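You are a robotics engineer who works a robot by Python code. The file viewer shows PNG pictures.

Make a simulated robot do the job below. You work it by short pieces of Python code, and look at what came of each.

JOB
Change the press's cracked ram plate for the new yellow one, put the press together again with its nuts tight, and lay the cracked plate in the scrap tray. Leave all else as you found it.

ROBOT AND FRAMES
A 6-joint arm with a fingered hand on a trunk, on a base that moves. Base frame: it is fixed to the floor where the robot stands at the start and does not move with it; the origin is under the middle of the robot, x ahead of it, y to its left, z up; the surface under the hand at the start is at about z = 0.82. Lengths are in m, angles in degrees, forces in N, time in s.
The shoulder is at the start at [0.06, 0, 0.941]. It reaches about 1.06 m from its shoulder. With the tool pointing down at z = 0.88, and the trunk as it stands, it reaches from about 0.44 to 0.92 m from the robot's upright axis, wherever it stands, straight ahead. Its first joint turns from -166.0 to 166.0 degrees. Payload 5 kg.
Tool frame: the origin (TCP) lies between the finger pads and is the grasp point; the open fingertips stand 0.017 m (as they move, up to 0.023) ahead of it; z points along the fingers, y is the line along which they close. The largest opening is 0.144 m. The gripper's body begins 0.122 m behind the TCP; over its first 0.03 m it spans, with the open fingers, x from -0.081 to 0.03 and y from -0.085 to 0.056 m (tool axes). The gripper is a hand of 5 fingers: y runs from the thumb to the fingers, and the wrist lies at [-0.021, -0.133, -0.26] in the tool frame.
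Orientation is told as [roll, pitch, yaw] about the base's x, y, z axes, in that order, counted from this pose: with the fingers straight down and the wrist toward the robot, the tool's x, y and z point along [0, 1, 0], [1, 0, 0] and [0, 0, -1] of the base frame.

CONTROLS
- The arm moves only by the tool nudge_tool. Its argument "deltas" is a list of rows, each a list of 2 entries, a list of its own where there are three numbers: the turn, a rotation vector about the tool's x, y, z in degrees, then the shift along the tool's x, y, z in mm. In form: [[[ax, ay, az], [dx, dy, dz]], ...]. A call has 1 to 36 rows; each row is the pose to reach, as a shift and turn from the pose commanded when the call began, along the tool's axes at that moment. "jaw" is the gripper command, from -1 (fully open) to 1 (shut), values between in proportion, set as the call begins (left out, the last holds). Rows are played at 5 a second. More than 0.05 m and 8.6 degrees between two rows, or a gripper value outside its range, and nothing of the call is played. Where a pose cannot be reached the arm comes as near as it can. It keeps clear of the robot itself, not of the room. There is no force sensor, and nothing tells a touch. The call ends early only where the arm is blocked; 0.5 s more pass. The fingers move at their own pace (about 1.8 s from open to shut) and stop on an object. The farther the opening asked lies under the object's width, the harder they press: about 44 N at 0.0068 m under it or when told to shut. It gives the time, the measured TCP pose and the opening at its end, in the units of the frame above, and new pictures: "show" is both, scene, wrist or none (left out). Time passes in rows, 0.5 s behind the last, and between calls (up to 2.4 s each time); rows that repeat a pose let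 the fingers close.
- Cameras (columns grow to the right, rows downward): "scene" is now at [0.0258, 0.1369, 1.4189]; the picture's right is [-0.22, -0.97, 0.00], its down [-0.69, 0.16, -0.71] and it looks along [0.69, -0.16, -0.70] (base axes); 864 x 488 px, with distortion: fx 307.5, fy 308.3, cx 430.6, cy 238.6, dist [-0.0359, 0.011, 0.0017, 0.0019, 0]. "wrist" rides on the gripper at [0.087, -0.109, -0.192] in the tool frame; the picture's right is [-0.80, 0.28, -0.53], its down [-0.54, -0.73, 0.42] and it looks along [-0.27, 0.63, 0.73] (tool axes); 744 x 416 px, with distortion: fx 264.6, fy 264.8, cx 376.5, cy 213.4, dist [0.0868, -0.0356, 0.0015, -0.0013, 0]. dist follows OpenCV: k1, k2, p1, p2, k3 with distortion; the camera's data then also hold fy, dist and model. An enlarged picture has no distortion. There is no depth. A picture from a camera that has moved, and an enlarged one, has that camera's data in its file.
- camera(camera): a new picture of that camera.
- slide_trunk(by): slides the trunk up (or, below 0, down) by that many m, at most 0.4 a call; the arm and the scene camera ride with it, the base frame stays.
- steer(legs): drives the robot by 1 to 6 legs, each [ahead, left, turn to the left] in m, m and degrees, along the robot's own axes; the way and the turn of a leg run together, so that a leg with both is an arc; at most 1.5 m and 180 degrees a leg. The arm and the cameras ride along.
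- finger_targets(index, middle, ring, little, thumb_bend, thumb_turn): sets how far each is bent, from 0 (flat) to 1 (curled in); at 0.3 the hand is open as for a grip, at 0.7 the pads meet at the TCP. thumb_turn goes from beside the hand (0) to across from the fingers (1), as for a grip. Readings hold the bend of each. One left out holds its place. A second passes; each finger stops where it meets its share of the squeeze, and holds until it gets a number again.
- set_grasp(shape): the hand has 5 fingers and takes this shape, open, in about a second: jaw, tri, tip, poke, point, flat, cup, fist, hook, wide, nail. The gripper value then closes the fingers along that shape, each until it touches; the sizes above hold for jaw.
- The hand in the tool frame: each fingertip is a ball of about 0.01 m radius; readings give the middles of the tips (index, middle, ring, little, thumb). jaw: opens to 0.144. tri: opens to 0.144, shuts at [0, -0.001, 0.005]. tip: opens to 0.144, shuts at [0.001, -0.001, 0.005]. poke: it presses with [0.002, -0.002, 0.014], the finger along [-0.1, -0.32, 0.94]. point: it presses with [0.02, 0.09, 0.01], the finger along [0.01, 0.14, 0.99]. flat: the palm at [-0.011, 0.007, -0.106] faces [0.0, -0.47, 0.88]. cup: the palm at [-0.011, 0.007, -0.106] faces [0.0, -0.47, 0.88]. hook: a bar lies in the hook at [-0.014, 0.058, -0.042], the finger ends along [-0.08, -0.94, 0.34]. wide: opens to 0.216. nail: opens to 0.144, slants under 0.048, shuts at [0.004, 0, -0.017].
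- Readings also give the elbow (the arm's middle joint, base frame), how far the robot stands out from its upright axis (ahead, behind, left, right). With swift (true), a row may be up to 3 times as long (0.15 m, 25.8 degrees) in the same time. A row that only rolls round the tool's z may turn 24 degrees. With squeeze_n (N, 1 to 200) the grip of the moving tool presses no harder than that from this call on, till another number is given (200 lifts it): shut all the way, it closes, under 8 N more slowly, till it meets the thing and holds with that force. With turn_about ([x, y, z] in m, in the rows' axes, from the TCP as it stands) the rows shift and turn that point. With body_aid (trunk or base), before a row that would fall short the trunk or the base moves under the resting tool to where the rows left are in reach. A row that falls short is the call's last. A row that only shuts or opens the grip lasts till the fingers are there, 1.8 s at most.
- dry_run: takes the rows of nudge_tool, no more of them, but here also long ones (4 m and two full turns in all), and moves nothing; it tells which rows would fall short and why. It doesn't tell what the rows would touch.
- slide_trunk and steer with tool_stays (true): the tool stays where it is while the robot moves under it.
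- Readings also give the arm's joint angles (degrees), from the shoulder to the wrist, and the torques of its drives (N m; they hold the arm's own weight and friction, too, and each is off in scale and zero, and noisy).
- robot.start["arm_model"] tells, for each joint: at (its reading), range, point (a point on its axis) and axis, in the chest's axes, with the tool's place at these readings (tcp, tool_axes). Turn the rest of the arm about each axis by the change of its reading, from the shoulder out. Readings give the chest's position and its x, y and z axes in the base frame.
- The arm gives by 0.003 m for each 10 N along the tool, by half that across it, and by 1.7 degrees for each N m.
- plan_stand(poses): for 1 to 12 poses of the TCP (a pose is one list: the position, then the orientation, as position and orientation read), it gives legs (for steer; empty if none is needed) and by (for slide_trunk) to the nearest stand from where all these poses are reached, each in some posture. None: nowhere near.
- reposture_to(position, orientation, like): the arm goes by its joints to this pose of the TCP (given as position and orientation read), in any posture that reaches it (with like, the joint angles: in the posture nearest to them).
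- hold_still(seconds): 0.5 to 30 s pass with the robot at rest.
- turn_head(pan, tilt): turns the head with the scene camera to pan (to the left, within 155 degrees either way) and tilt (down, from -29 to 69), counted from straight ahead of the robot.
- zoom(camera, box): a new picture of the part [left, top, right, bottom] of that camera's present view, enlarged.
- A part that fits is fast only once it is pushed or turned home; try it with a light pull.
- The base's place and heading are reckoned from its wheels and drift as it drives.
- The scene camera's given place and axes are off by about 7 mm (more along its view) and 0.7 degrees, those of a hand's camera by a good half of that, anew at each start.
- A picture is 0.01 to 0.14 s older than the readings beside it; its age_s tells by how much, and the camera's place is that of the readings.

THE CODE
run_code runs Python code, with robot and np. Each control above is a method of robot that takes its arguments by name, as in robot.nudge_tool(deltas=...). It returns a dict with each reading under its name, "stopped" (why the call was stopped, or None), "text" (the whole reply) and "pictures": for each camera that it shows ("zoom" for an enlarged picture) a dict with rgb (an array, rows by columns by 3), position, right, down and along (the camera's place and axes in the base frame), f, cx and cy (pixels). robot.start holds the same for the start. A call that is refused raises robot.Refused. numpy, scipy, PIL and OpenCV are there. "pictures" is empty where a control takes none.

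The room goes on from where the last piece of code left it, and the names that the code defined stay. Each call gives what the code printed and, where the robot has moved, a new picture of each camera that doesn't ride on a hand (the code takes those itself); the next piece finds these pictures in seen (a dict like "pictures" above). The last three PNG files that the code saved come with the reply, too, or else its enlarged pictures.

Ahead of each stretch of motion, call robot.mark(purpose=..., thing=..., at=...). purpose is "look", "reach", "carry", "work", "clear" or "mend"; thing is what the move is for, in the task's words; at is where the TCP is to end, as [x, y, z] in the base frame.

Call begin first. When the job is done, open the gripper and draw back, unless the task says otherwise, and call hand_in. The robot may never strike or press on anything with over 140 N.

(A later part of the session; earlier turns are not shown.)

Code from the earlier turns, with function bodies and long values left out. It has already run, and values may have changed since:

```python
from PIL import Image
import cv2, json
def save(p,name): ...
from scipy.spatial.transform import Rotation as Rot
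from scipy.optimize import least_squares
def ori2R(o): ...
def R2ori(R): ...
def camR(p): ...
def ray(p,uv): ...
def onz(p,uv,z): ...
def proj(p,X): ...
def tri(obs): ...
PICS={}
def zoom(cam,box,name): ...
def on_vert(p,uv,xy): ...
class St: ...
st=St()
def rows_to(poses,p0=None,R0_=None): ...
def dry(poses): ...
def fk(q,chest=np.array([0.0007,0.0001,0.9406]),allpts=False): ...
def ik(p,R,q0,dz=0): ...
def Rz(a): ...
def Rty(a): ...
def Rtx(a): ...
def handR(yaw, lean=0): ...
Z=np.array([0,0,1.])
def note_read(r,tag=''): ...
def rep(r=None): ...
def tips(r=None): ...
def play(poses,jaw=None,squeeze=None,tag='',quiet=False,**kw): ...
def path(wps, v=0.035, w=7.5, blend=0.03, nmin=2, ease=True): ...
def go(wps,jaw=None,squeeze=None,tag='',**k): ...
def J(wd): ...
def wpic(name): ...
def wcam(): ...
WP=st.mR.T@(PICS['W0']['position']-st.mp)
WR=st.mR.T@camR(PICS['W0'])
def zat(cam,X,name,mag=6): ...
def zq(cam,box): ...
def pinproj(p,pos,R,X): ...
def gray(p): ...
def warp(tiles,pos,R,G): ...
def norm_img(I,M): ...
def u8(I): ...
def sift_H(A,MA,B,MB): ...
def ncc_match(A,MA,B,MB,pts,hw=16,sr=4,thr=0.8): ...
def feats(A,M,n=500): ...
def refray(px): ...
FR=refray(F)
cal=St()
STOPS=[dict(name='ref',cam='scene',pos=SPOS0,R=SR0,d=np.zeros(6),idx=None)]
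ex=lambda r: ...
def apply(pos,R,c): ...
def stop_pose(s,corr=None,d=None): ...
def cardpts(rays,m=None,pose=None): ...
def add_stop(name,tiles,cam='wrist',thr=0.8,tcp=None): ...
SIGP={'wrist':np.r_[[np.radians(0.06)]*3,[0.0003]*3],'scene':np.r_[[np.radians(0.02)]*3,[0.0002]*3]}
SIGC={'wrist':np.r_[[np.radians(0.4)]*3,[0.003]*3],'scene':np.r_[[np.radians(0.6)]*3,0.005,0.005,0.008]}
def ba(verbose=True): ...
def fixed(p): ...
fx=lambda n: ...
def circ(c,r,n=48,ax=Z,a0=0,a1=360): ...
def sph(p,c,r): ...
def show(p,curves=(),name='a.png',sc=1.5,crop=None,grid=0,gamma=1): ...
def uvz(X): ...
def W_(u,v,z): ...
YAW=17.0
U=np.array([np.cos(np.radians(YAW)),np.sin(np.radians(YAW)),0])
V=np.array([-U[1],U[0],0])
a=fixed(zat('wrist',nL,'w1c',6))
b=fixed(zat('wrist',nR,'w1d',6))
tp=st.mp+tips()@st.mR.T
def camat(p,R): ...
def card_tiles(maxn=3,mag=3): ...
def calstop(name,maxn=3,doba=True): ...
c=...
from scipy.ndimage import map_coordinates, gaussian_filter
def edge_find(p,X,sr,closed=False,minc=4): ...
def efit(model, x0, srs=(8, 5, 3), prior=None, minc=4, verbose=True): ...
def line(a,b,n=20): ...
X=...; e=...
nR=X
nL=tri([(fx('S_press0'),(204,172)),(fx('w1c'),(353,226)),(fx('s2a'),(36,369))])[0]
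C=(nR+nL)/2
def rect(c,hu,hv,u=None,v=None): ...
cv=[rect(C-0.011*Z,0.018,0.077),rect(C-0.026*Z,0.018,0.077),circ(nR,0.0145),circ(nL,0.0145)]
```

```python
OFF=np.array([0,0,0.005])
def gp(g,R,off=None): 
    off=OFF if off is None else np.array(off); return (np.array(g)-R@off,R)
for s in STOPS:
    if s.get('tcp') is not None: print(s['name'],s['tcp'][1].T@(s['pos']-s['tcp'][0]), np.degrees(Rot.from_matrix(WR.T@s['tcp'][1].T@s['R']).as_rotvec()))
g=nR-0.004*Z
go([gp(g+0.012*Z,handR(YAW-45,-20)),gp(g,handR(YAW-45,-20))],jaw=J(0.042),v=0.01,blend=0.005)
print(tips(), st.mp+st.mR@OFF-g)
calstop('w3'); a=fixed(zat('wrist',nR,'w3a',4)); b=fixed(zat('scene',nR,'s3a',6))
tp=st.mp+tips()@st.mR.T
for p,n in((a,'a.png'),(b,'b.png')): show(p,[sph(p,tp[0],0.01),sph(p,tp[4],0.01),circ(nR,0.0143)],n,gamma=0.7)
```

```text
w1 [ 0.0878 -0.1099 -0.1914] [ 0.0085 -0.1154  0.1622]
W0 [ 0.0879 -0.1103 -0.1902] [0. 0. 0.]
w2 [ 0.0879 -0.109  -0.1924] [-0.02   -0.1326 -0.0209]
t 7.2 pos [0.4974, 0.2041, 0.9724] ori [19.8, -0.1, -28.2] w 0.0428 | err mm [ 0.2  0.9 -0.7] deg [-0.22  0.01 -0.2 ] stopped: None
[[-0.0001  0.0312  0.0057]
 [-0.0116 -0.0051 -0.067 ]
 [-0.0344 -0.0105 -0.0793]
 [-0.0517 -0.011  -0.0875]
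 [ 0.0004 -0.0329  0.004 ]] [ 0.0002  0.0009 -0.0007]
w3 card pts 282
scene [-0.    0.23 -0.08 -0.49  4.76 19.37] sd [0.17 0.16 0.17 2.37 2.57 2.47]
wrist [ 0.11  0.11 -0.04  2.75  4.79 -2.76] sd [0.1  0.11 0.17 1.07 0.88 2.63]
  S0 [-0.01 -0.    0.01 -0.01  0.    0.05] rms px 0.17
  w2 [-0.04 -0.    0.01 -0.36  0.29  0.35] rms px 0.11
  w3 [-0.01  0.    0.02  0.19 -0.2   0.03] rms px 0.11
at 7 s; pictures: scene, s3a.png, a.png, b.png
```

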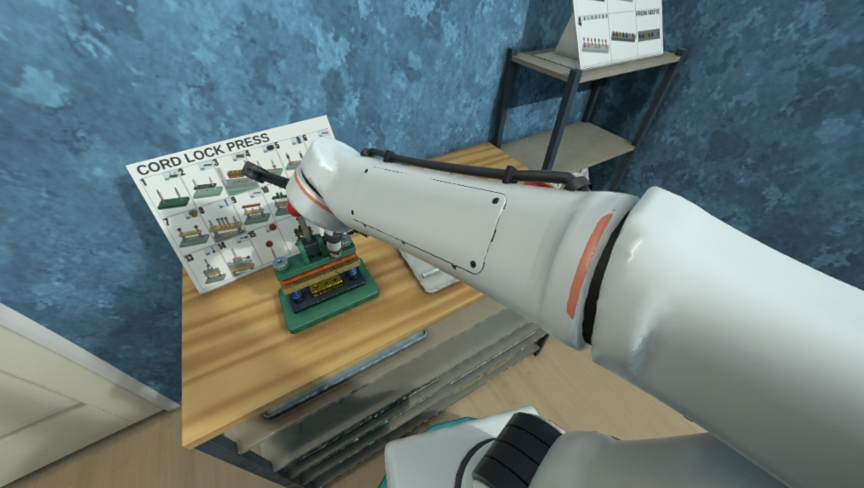

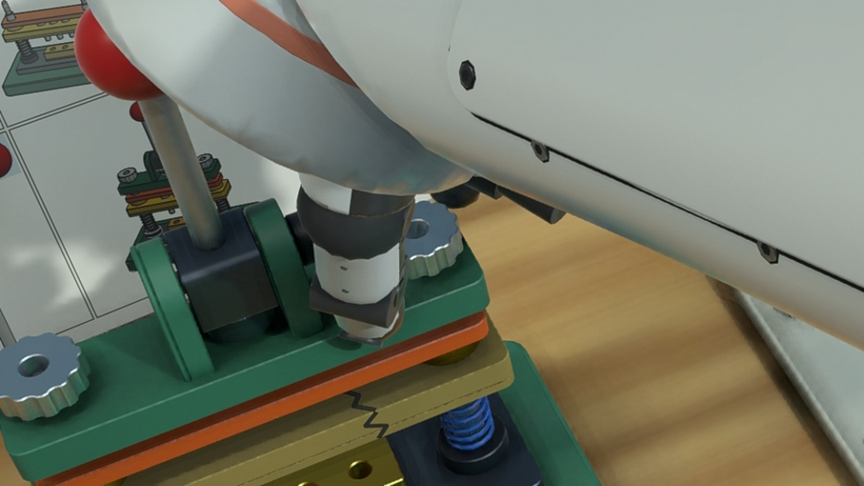

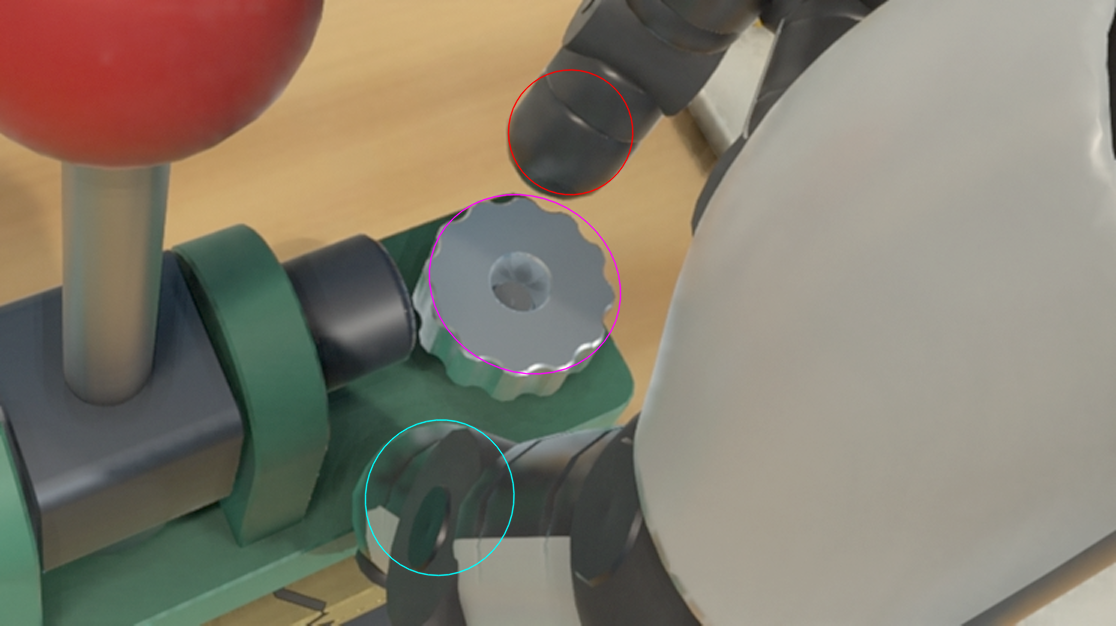

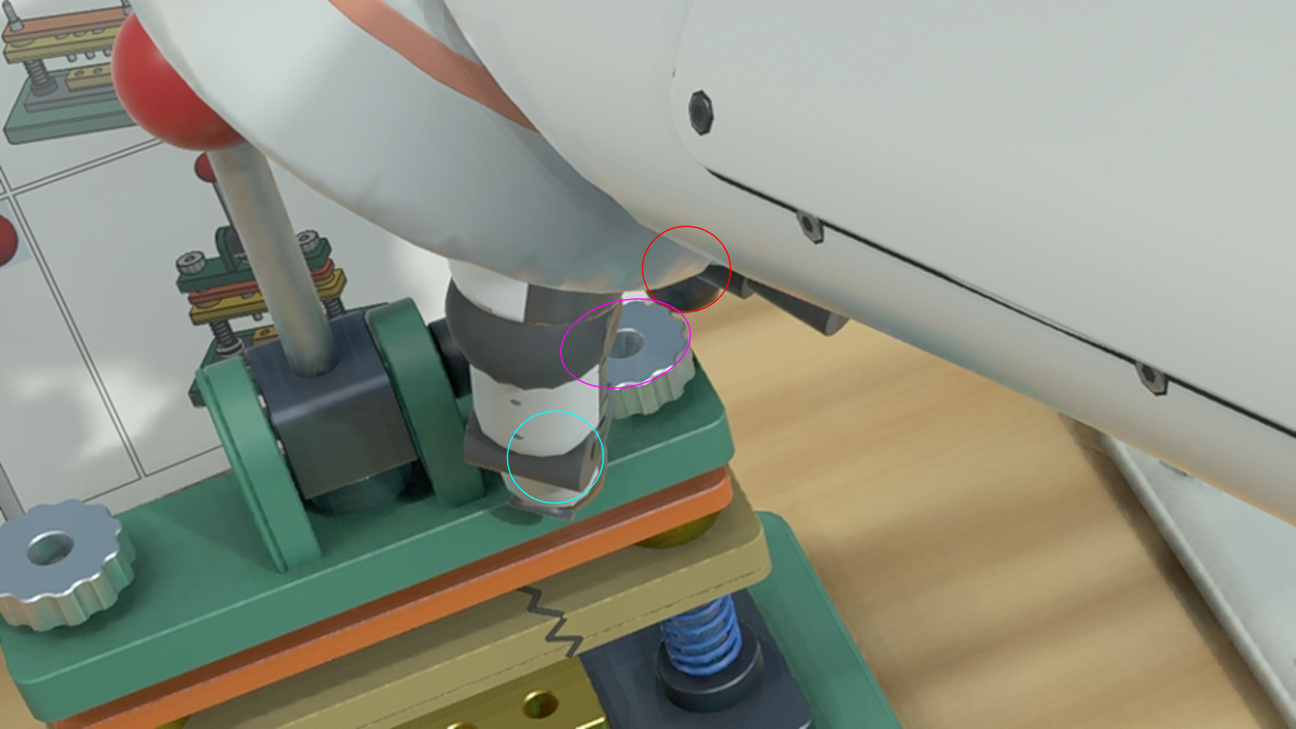

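```python
def upd():
    global nR,nL,C
    nR=tri([(fx('S_press0'),(552,47)),(fx('w0a'),(282,102)),(fx('w1d'),(349,220)),(fx('w2a'),(376,212)),(fx('w3a'),(347,187))])[0]
    nL=tri([(fx('S_press0'),(204,172)),(fx('w1c'),(353,226)),(fx('w2b'),(380,204))])[0]; C=(nR+nL)/2
    print('nR',nR,'nL',nL,np.linalg.norm(nR-nL),np.degrees(np.arctan2(nR[0]-nL[0],nL[1]-nR[1])))
upd()
def arc(g,a0,a1,lean,dz=0,step=8.3,off=None,ease=True):
    n=int(np.ceil(abs(a1-a0)/step))+(1 if ease else 0)
    w=np.ones(n)
    if ease: w[0]=w[-1]=0.5
    s=np.cumsum(w)/w.sum()
    return [gp(g+dz*t*Z,handR(YAW+a0+(a1-a0)*t,lean),off) for t in s]
robot.mark(purpose='work',thing='right nut of the press',at=[float(x) for x in nR])
g=nR-0.004*Z
p0=gp(g,handR(YAW-45,-20))
play([p0,p0,p0]+arc(g,-45,-20,-20),jaw=1,squeeze=30)
print(tips(),st.r['joint torques'])
calstop('w4'); upd(); a=fixed(zat('wrist',nR,'w4a',4)); b=fixed(zat('scene',nR,'s4a',6))
tp=st.mp+tips()@st.mR.T
for p,n in((a,'a.png'),(b,'b.png')): show(p,[sph(p,tp[0],0.01),sph(p,tp[4],0.01),circ(nR,0.0143),circ(nL,0.0143)],n,gamma=0.7)
```

```text
nR [0.4984 0.205  0.9717] nL [0.4621 0.3234 0.9719] 0.12381655271894823 17.041806879485286
t 10.0 pos [0.4976, 0.2032, 0.9733] ori [19.7, 0.1, -3.0] w 0.0231 | err mm [-0.7 -0.1  0.9] deg [-0.29  0.12  0.  ] stopped: None
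[[-0.0004  0.022   0.0045]
 [-0.012  -0.0035 -0.0828]
 [-0.0346 -0.0071 -0.0936]
 [-0.0522 -0.0087 -0.0999]
 [-0.0005 -0.0199  0.0044]] [-0.64, -14.86, 0.26, -24.83, 0.53, -1.44, -0.08]
w4 card pts 343
scene [ 0.14  0.24 -0.1  -1.37  5.   17.35] sd [0.15 0.14 0.15 2.15 2.25 2.  ]
wrist [ 0.18  0.15 -0.1   3.27  4.14 -6.29] sd [0.09 0.11 0.15 0.86 0.78 1.68]
  w2 [-0.05 -0.   -0.   -0.45  0.35  0.44] rms px 0.11
  w3 [-0.02  0.    0.01  0.12 -0.18  0.12] rms px 0.11
  w4 [ 0.04 -0.    0.03  0.26  0.05 -0.52] rms px 0.08
nR [0.4968 0.2056 0.9753] nL [0.4607 0.3238 0.975 ] 0.12361952607072711 17.01591590367039
at 10 s; pictures: scene, s4a.png, a.png, b.png
```

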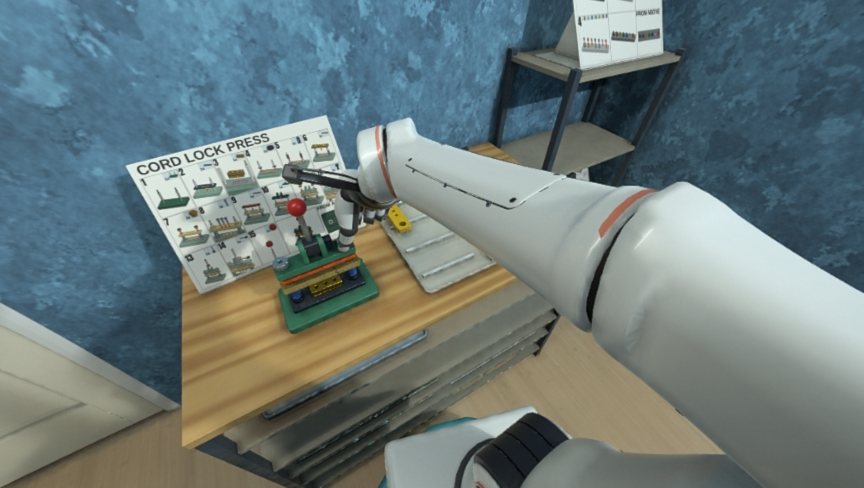

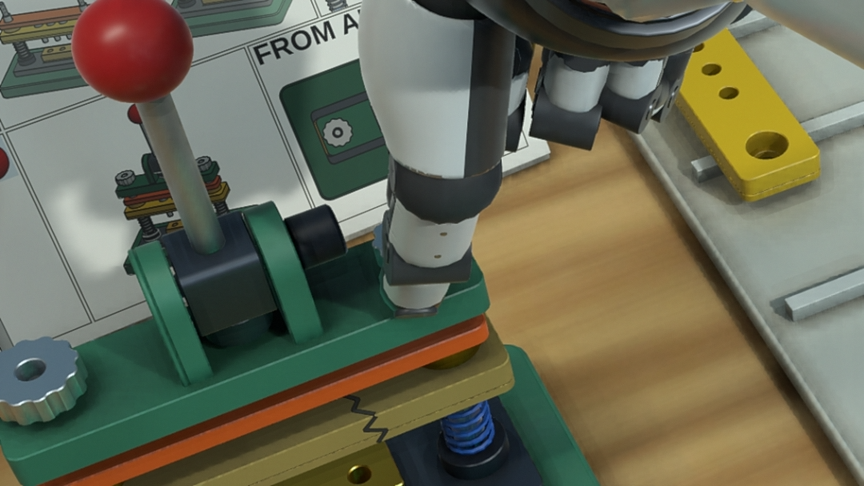

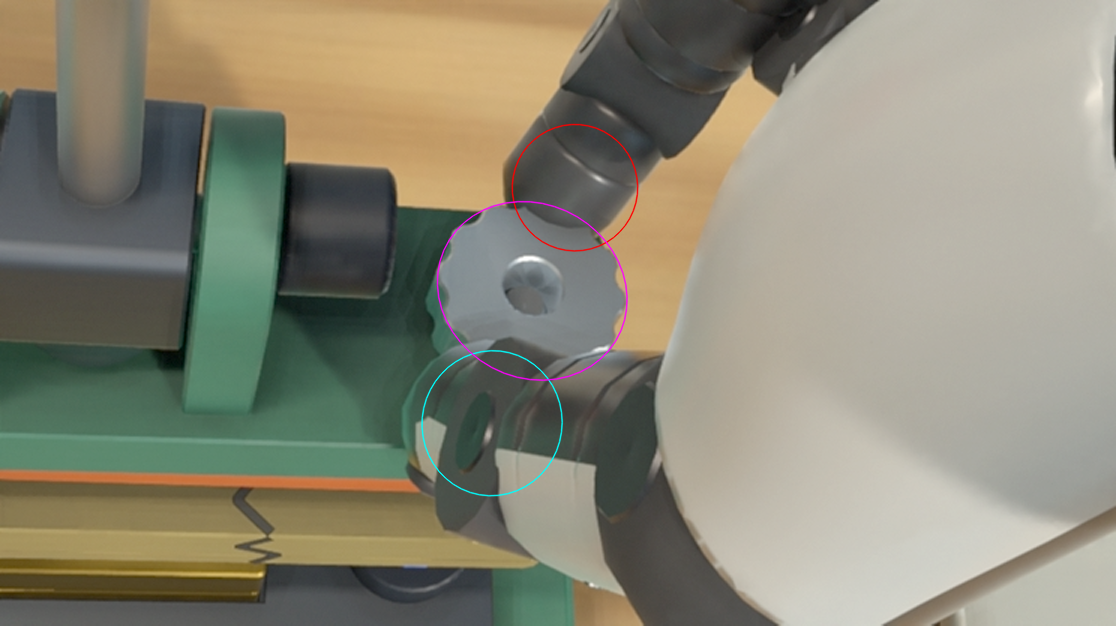

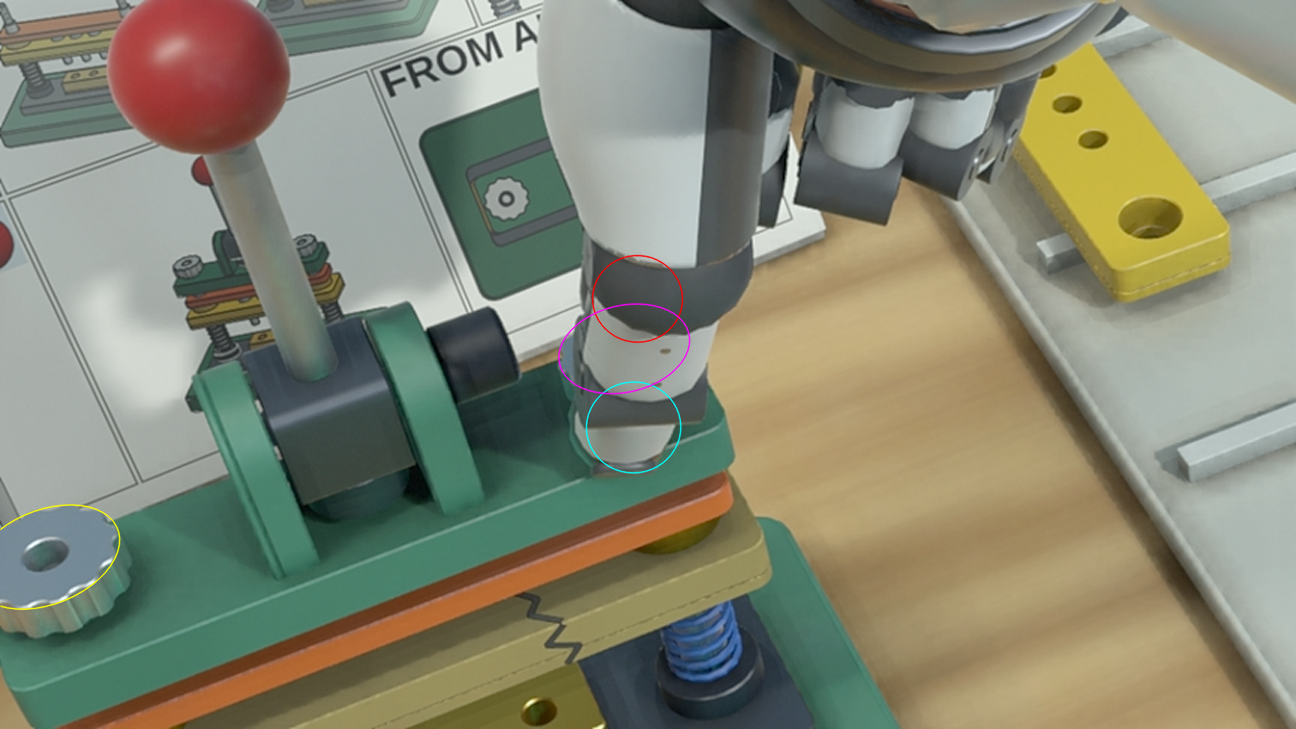

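```python
def ba(verbose=True):
    S=[s for s in STOPS if (s['idx'] is not None and not s.get('loose')) or s['name']=='ref']
    x0=np.r_[cal.m,cal.corr['scene'],cal.corr['wrist'],np.concatenate([s['d'] for s in S])]
    for s in S[1:]: s['sub']=np.unique(np.linspace(0,len(s['idx'])-1,min(60,len(s['idx']))).astype(int))
    def f(x):
        corr={'scene':x[3:9],'wrist':x[9:15]}; D=x[15:].reshape(-1,6)
        X=cardpts(FR,x[:3],stop_pose(S[0],corr,D[0])); out=[corr['scene']/SIGC['scene'],corr['wrist']/SIGC['wrist'],D[0]/SIGP['scene']]
        for s,d in zip(S[1:],D[1:]):
            p,R=stop_pose(s,corr,d); c=(X[s['idx'][s['sub']]]-p)@R
            out+= [d/SIGP[s['cam']],((c[:,:2]/c[:,2:3]-s['obs'][s['sub']])/s['sig']).ravel()]
        return np.concatenate(out)
    r=least_squares(f,x0,x_scale=np.r_[[.01]*3,[.001]*(len(x0)-3)],method='lm'); x=r.x
    cal.m=x[:3]; cal.corr={'scene':x[3:9],'wrist':x[9:15]}
    sd=np.sqrt(np.diag(np.linalg.inv(r.jac.T@r.jac)))
    for s,d in zip(S,x[15:].reshape(-1,6)): s['d']=d
    for s in STOPS:
        if s.get('loose') and s['idx'] is not None: pnp(s)
    if verbose:
        print('scene',fm(x[3:9]),'sd',fm(sd[3:9])); print('wrist',fm(x[9:15]),'sd',fm(sd[9:15]))
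        for s in [s for s in STOPS if s['idx'] is not None][-verbose if verbose>1 else 0:]: prs(s)
fm=lambda c:np.r_[np.degrees(c[:3]),c[3:]*1000].round(2)
def prs(s):
    X=cardpts(FR); p,R=stop_pose(s); c=(X[s['idx']]-p)@R
    print(' ',s['name'],fm(s['d']),'rms px',round(float(np.std(c[:,:2]/c[:,2:3]-s['obs'])*0.5/s['sig']),2),'loose' if s.get('loose') else '')
def pnp(s):
    X=cardpts(FR)[s['idx']]
    def f(d):
        p,R=stop_pose(s,None,d); c=(X-p)@R
        return np.r_[d/SIGP[s['cam']]/4,((c[:,:2]/c[:,2:3]-s['obs'])/s['sig']).ravel()]
    s['d']=least_squares(f,s['d'],x_scale=1e-3,method='lm').x
def calstop(name,maxn=3,loose=False):
    T=card_tiles(maxn)
    if not T: print('card not in view'); return
    s=add_stop(name,T,tcp=(st.mp.copy(),st.mR.copy())); s['cmd']=(st.p.copy(),st.R.copy()); s['loose']=loose
    if s['idx'] is not None:
        if loose: pnp(s); prs(s)
        else: ba(2)
    return s
STOPS[-1]['loose']=True; ba(2); upd()
def topview(p,c,half=0.02,n=300):
    a=np.linspace(half,-half,n); G=c+a[:,None,None]*U+a[None,:,None]*V
    uv=proj(p,G.reshape(-1,3)).reshape(n,n,2).astype(np.float32)
    return cv2.remap(p['rgb'],uv[...,0],uv[...,1],cv2.INTER_CUBIC)
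g=nR-0.004*Z
play(arc(g,-20,45,-20,dz=0.0004))
print(tips())
calstop('w5',loose=True); zat('wrist',nR,'w5a',6); zat('scene',nR,'s5a',6)
Image.fromarray(np.hstack([topview(fx(n),nR) for n in ('w1d','w3a','w4a','w5a')])).save('a.png')
```

```text
scene [-0.    0.24 -0.07 -0.65  4.77 19.31] sd [0.18 0.16 0.18 2.49 2.71 2.51]
wrist [ 0.1   0.11 -0.05  2.74  4.64 -2.76] sd [0.1  0.12 0.17 1.1  0.9  2.63]
  w3 [-0.01  0.    0.01  0.19 -0.2   0.04] rms px 0.11 
  w4 [ 0.09 -0.    0.05  1.04  0.52 -0.68] rms px 0.08 loose
nR [0.4985 0.2051 0.9718] nL [0.4622 0.3235 0.9719] 0.1238430823387347 17.032770303196607
t 12.0 pos [0.4994, 0.2028, 0.9725] ori [19.9, -0.2, 61.9] w 0.0231 | err mm [-0.6 -1.5 -0.4] deg [ 0.13 -0.18 -0.1 ] stopped: None
[[ 0.0006  0.0223  0.0054]
 [-0.012  -0.0035 -0.0828]
 [-0.0346 -0.0071 -0.0936]
 [-0.0522 -0.0087 -0.0999]
 [ 0.     -0.021   0.0037]]
w5 card pts 246
  w5 [ 0.21  0.18  0.01 -0.33 -0.14  0.52] rms px 0.08 loose
at 12 s; pictures: scene, w5a.png, s5a.png, a.png
```

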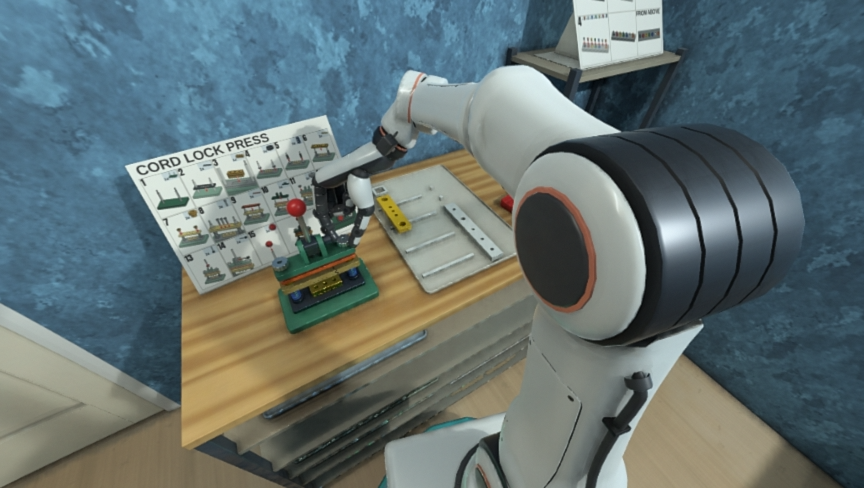

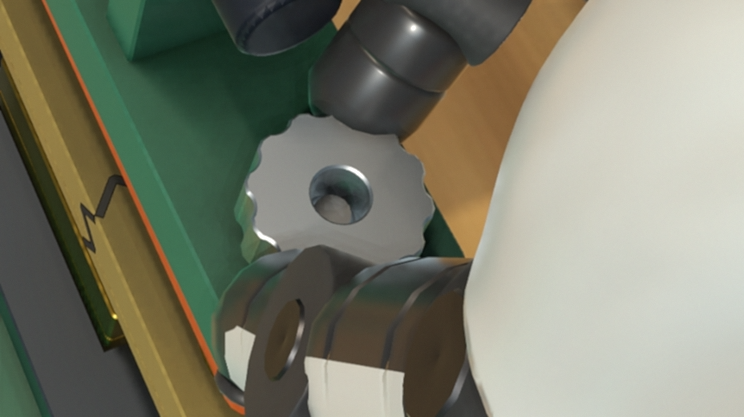

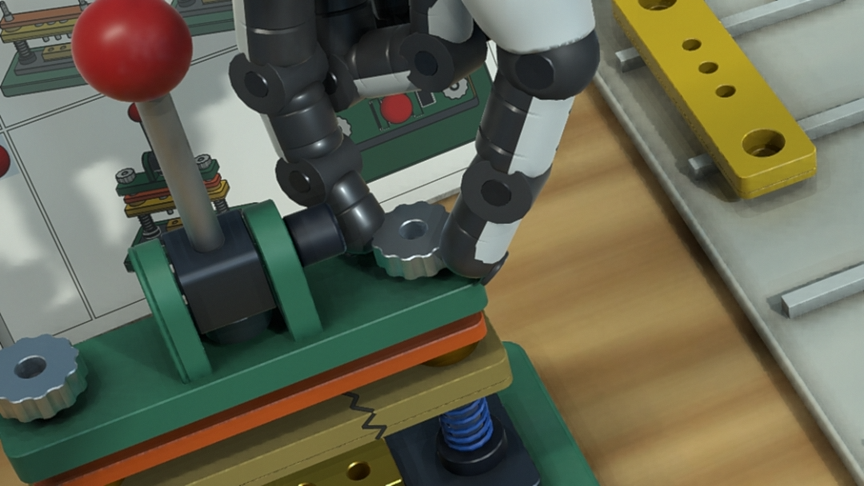

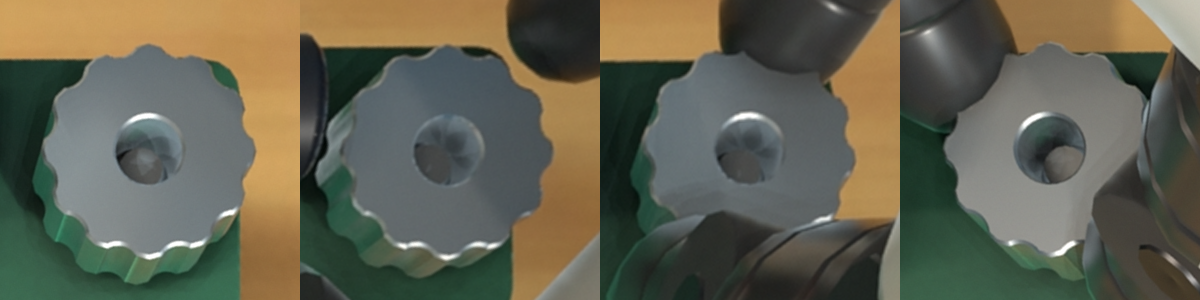

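```python
def stroke(g,a0,a1,lean,dz=0,opn=0.040,sq=25,g_back=None):
    # open and swing back to a0, close, turn to a1
    cur=(st.p.copy(),st.R.copy())
    play([cur]+arc(g,a1,a0,lean,step=8.5),jaw=J(opn),quiet=True)
    if st.bad: return
    p0=gp(g,handR(YAW+a0,lean))
    play([p0,p0]+arc(g,a0,a1,lean,dz=dz,step=8.5),jaw=1,squeeze=sq)
def nutfit(pics,c0,fixxy=False,srs=(8,5,3)):
    def model(x):
        c=np.r_[c0[:2],x[2]] if fixxy else x[:3]
        return [(p,circ(c,0.00475,40)) for p in pics]
    return efit(model,np.array(c0),srs=srs,prior=[0.003]*3,verbose=False)
print('start',nutfit([fx('S_press0'),fx('w1d'),fx('w2a'),fx('w0a')],nR))
print('after 90',nutfit([fx('s5a'),fx('w5a')],nR), nutfit([fx('s5a')],nR,True)[2])
turned=90
for k in range(3):
    stroke(nR-0.0036*Z+0.0005*k*Z,-45,45,-20,dz=0.0005); turned+=90
    if st.bad: break
    s=fixed(zat('scene',nR,'s6a',6)); print(turned,nutfit([s],nR+0.0005*(k+2)*Z,True)[2]-nR[2],tips()[[0,4]])
calstop('w6',loose=True); w=fixed(zat('wrist',nR,'w6a',6)); c=nutfit([s,w],nR+0.002*Z); print(c-nR)
show(s,[circ(c,0.00475),circ(c,0.0143)],'a.png');show(w,[circ(c,0.00475),circ(c,0.0143)],'b.png')
```

```text
start [0.4985 0.205  0.9719]
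after 90 [0.4987 0.2052 0.9712] 0.9722264997492287
t 20.2 pos [0.5002, 0.2019, 0.973] ori [19.8, -0.3, 62.1] w 0.0212 | err mm [ 0.2 -2.4 -0.4] deg [ 0.17 -0.32  0.1 ] stopped: None
180 0.001092068005440483 [[ 0.0006  0.0187  0.0049]
 [-0.0003 -0.0194  0.0023]]
t 28.0 pos [0.5009, 0.2053, 0.973] ori [19.8, -0.2, 62.0] w 0.0191 | err mm [ 0.9  1.  -0.9] deg [ 0.08 -0.27 -0.  ] stopped: None
270 0.0012778846253399534 [[ 0.0048  0.0171  0.0051]
 [-0.0018 -0.0192  0.0033]]
t 35.7 pos [0.4999, 0.2025, 0.974] ori [19.4, -0.1, 62.1] w 0.0215 | err mm [-0.1 -1.8 -0.4] deg [-0.19 -0.58  0.1 ] stopped: None
360 0.0016629037328175222 [[ 0.0024  0.0208  0.0065]
 [ 0.0011 -0.0205  0.0044]]
w6 card pts 246
  w6 [ 0.28  0.26 -0.14 -0.66  0.88  1.56] rms px 0.08 loose
[0.0002 0.0001 0.0006]
at 36 s; pictures: scene, w6a.png, a.png, b.png
```

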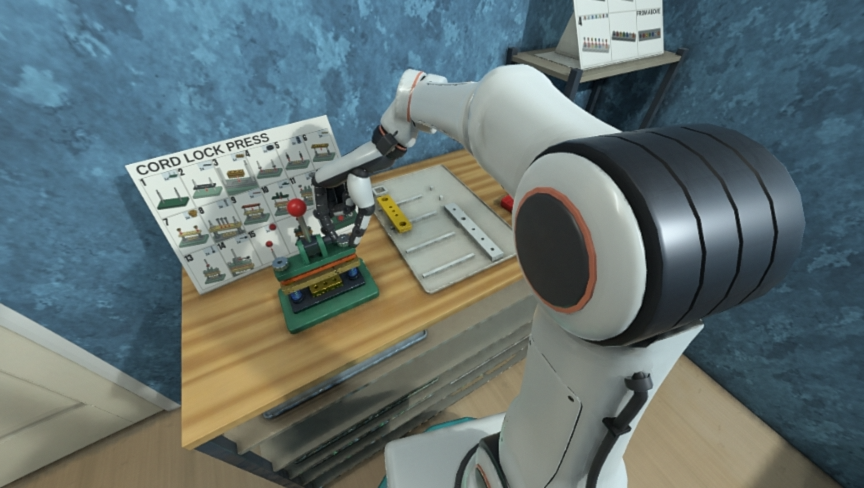

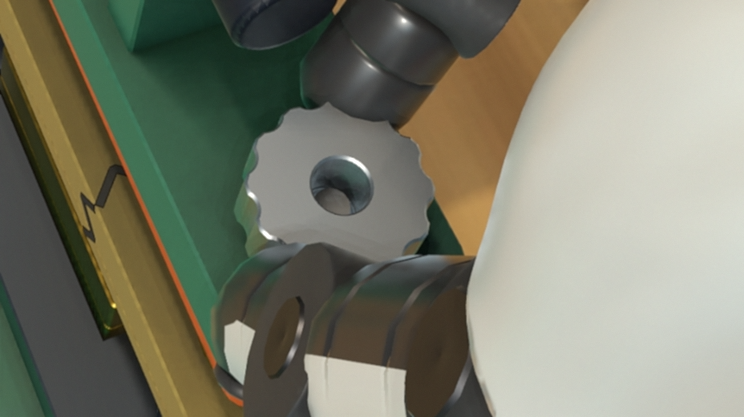

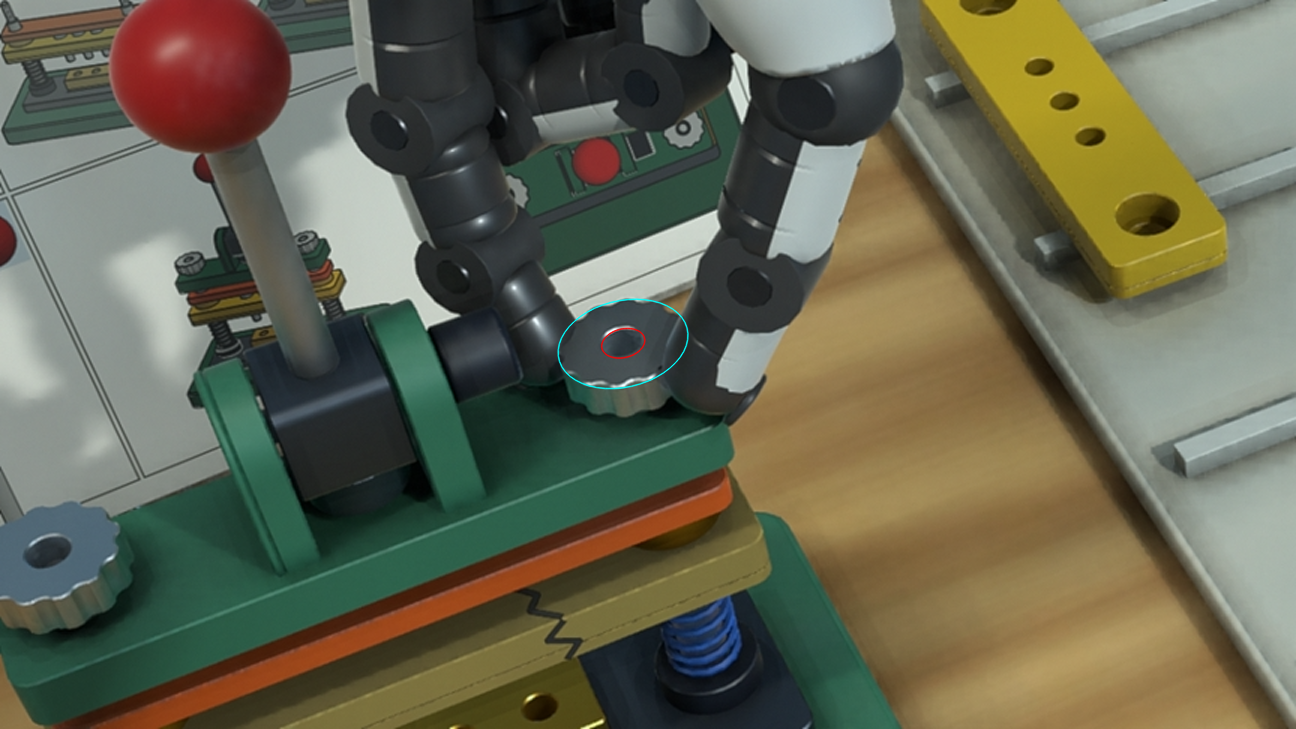

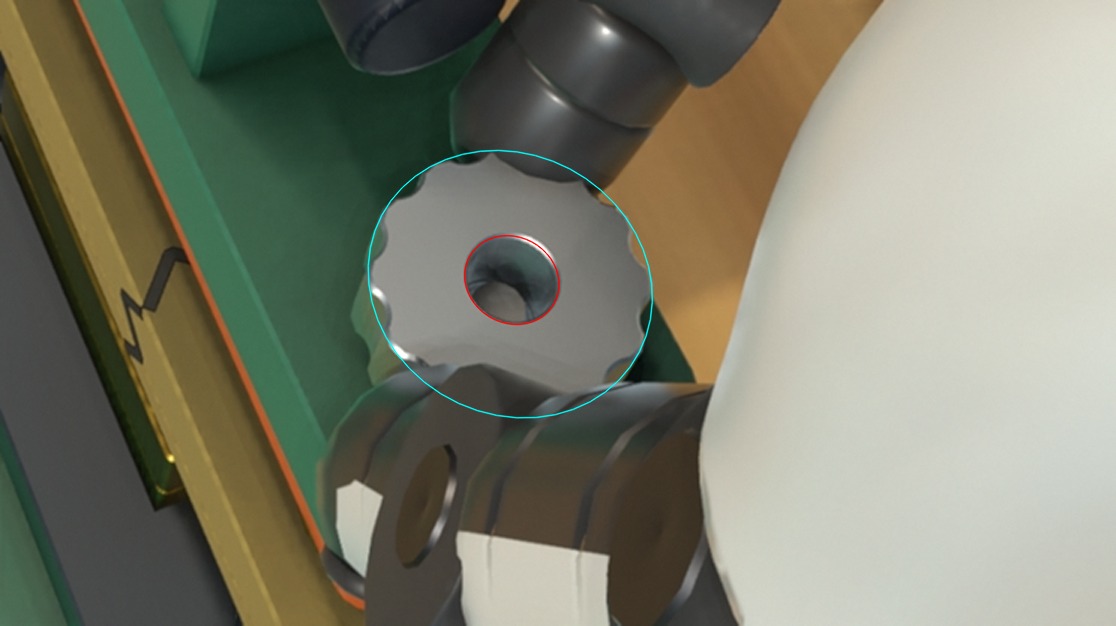

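```python
IDXOFF=np.array([0.0,0.030,0.0057])   # index ball centre at 0.04 opening
def dial(c,ztop,R,turns,sign,press=0.0025,rad=0.0093,a0=180,pitch=0.0014,n=12):
    out=[]
    for k in range(1,int(round(turns*n))+1):
        a=np.radians(a0+sign*360*k/n)
        out.append(gp(np.r_[c[:2],ztop+0.0097-press+sign*pitch*k/n]+rad*(np.cos(a)*U+np.sin(a)*V),R,IDXOFF))
    return out
def nut_h(c,z,name='sN'):
    s=fixed(zat('scene',c,name,6)); return nutfit([s],np.r_[c[:2],z],True)[2],s
robot.mark(purpose='work',thing='right nut of the press',at=[float(x) for x in nR])
zt=nR[2]+0.0014; Rd=handR(YAW+30,-20)
cur=(st.p.copy(),st.R.copy())
top=lambda h:gp(np.r_[nR[:2],zt+0.0097+h]+0.0093*U,Rd,IDXOFF)
rows=[cur]+path([(st.p+0.021*Z,handR(YAW+38,-20)),top(0.006),top(-0.0025)],v=0.008,w=5,blend=0.004)
play(rows,jaw=J(0.040)); print(tips()[[0,4]],st.r['joint torques'])
calstop('w7',loose=True); w=fixed(zat('wrist',np.r_[nR[:2],zt],'w7a',5)); s=fixed(zat('scene',nR,'s7a',6))
tp=st.mp+tips()@st.mR.T; c=np.r_[nR[:2],zt]
for p,n in((w,'a.png'),(s,'b.png')): show(p,[sph(p,tp[0],0.01),circ(c,0.00475),circ(c,0.0143)],n,gamma=0.7)
```

```text
t 39.0 pos [0.487, 0.1838, 0.9895] ori [20.1, -0.7, 47.0] w 0.0426 | err mm [-1.3 -0.7  3.8] deg [ 0.58 -0.4   0.  ] stopped: None
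[[ 0.0017  0.0301  0.0064]
 [ 0.0003 -0.0311  0.0042]] [0.31, -18.34, 0.34, -18.09, 0.62, -0.24, -0.27]
w7 card pts 270
  w7 [ 0.12  0.09 -0.15 -0.59  0.49  0.05] rms px 0.07 loose
at 39 s; pictures: scene, s7a.png, a.png, b.png
```

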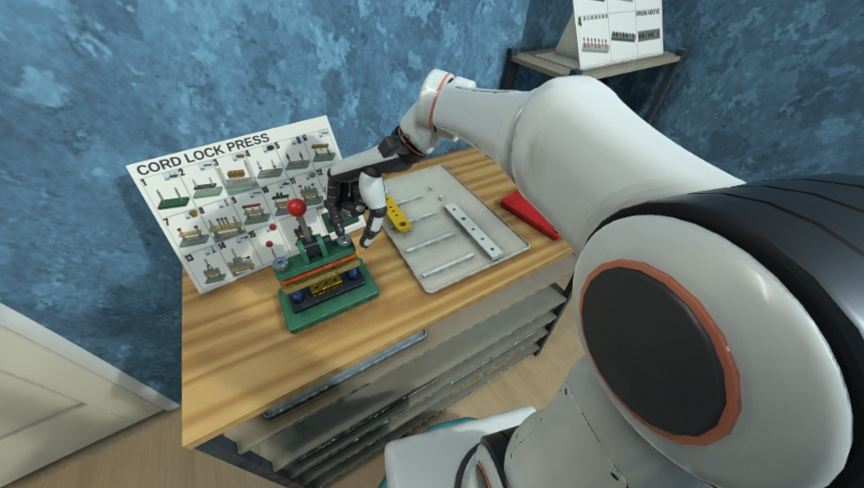

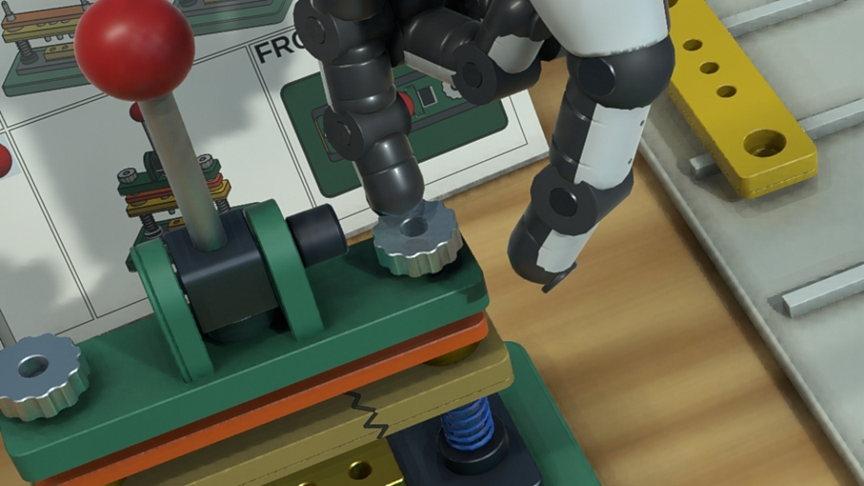

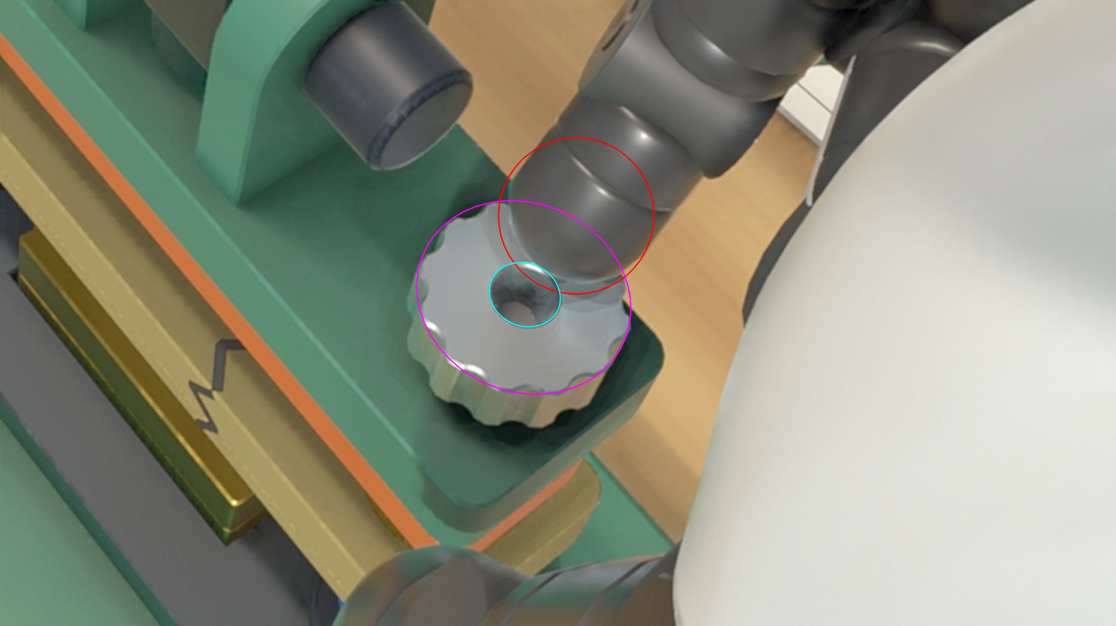

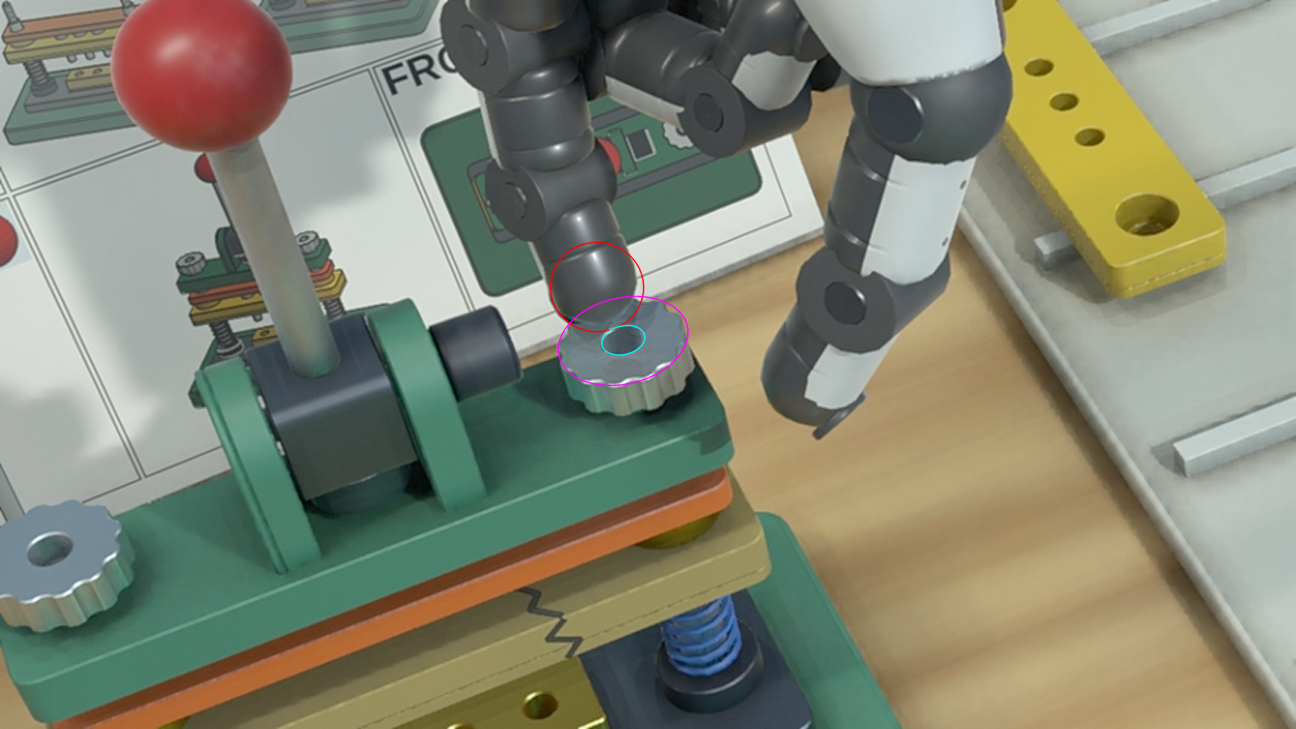

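```python
def nut_c(zguess,c,tag):
    calstop('w'+tag,2,loose=True); w=fixed(zat('wrist',np.r_[c[:2],zguess],'w'+tag+'a',6)); s=fixed(zat('scene',c,'s'+tag+'a',6))
    x=nutfit([w],np.r_[c[:2],zguess],True); y=nutfit([s],np.r_[c[:2],zguess],True)
    print('rise wrist %.2f scene %.2f mm'%((x[2]-c[2])*1000,(y[2]-c[2])*1000)); return w,s,x[2]
print(nutfit([w],c,True)[2]-nR[2],nutfit([s],c,True)[2]-nR[2])
play(dial(nR,zt,Rd,1,+1,press=0.0005,a0=0)); print(tips()[0],st.r['joint torques'])
w8,s8,z8=nut_c(zt+0.001,nR,'8')
c=np.r_[nR[:2],z8]
show(w8,[circ(c,0.00475)],'a.png',gamma=0.8)
Image.fromarray(np.hstack([topview(w,np.r_[nR[:2],zt]),topview(w8,c)])).save('b.png')
```

```text
0.001325135856881099 0.001225400529776599
t 41.9 pos [0.4865, 0.184, 0.9891] ori [20.1, 0.0, 47.1] w 0.0415 | err mm [-1.8 -0.5 -0. ] deg [0.07 0.07 0.1 ] stopped: None
[0.0002 0.0295 0.0049] [0.01, -22.7, 0.25, -22.42, 2.98, 0.17, -0.17]
w8 card pts 266
  w8 [0.18 0.14 0.01 0.48 0.51 1.89] rms px 0.07 loose
rise wrist 0.97 scene 1.40 mm
at 42 s; pictures: scene, s8a.png, a.png, b.png
```

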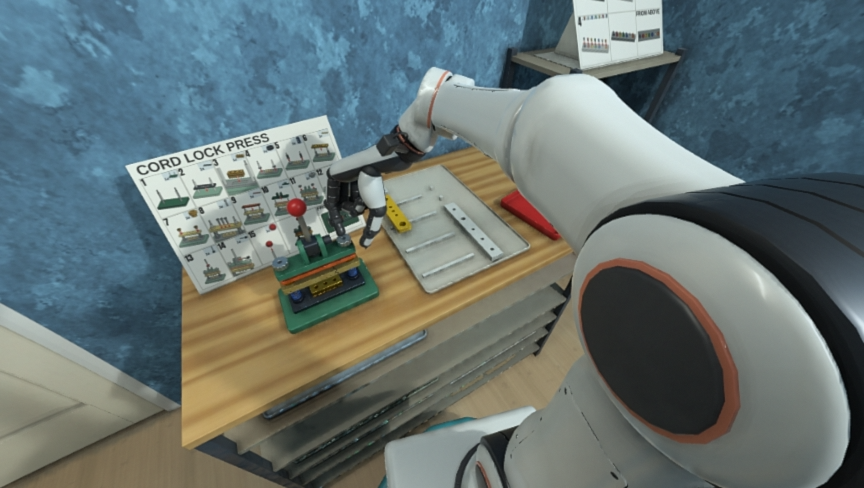

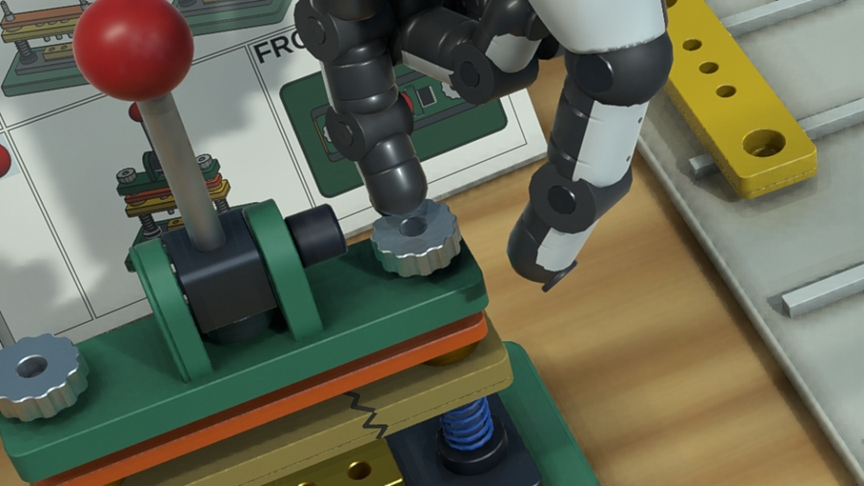

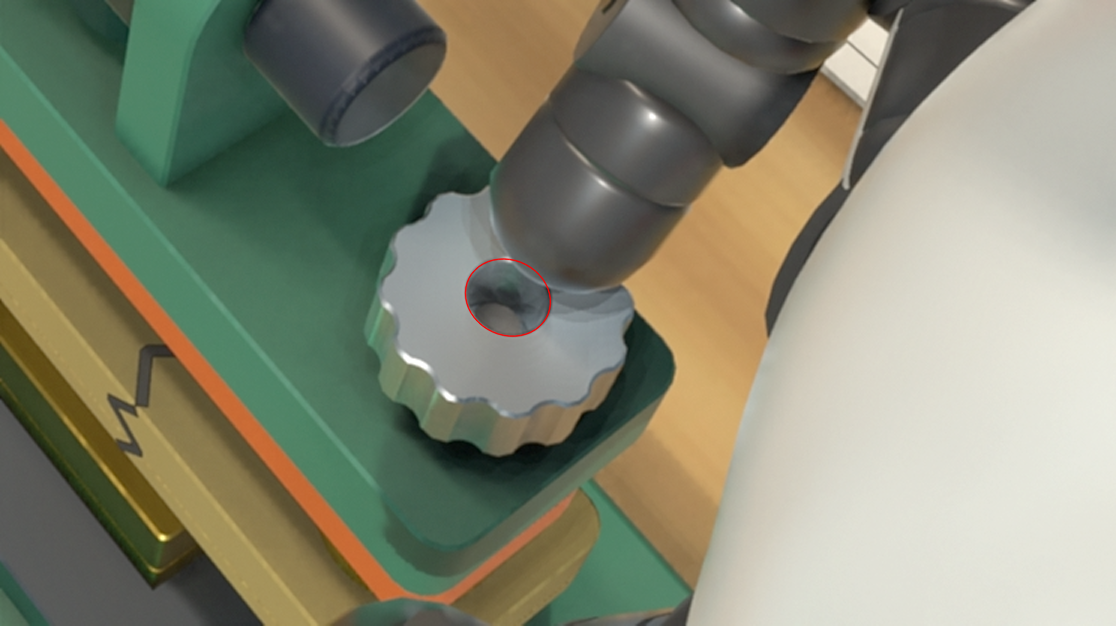

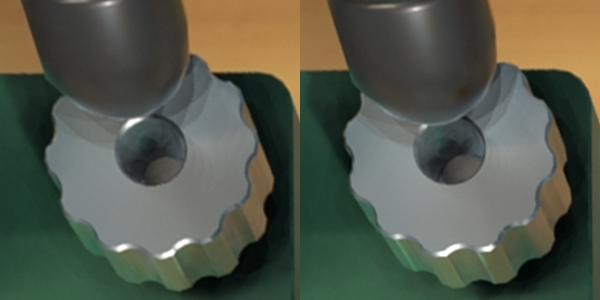

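```python
zt=nR[2]+0.0013
p0=gp(np.r_[nR[:2],zt+0.0097-0.0022]+0.0093*U,Rd,IDXOFF)
play([p0]+dial(nR,zt,Rd,1,+1,press=0.0022,a0=0,pitch=0.0008,n=16)); print(tips()[0],st.r['joint torques'])
w9,s9,z9=nut_c(zt+0.0007,nR,'9')
c=np.r_[nR[:2],z9]
show(w9,[circ(c,0.00475)],'a.png',gamma=0.8)
Image.fromarray(np.hstack([topview(w8,np.r_[nR[:2],z8]),topview(w9,c)])).save('b.png')
```

```text
t 45.8 pos [0.4855, 0.1853, 0.9873] ori [20.5, -0.1, 47.5] w 0.0388 | err mm [-2.8  0.8  0.6] deg [0.41 0.3  0.5 ] stopped: None
[0.0013 0.0219 0.0045] [3.01, -21.38, 0.34, -24.85, 1.7, -1.64, -0.4]
w9 card pts 271
  w9 [ 0.24  0.06 -0.03 -0.3   1.18  0.9 ] rms px 0.08 loose
rise wrist 5.75 scene 1.61 mm
at 46 s; pictures: scene, s9a.png, a.png, b.png
```

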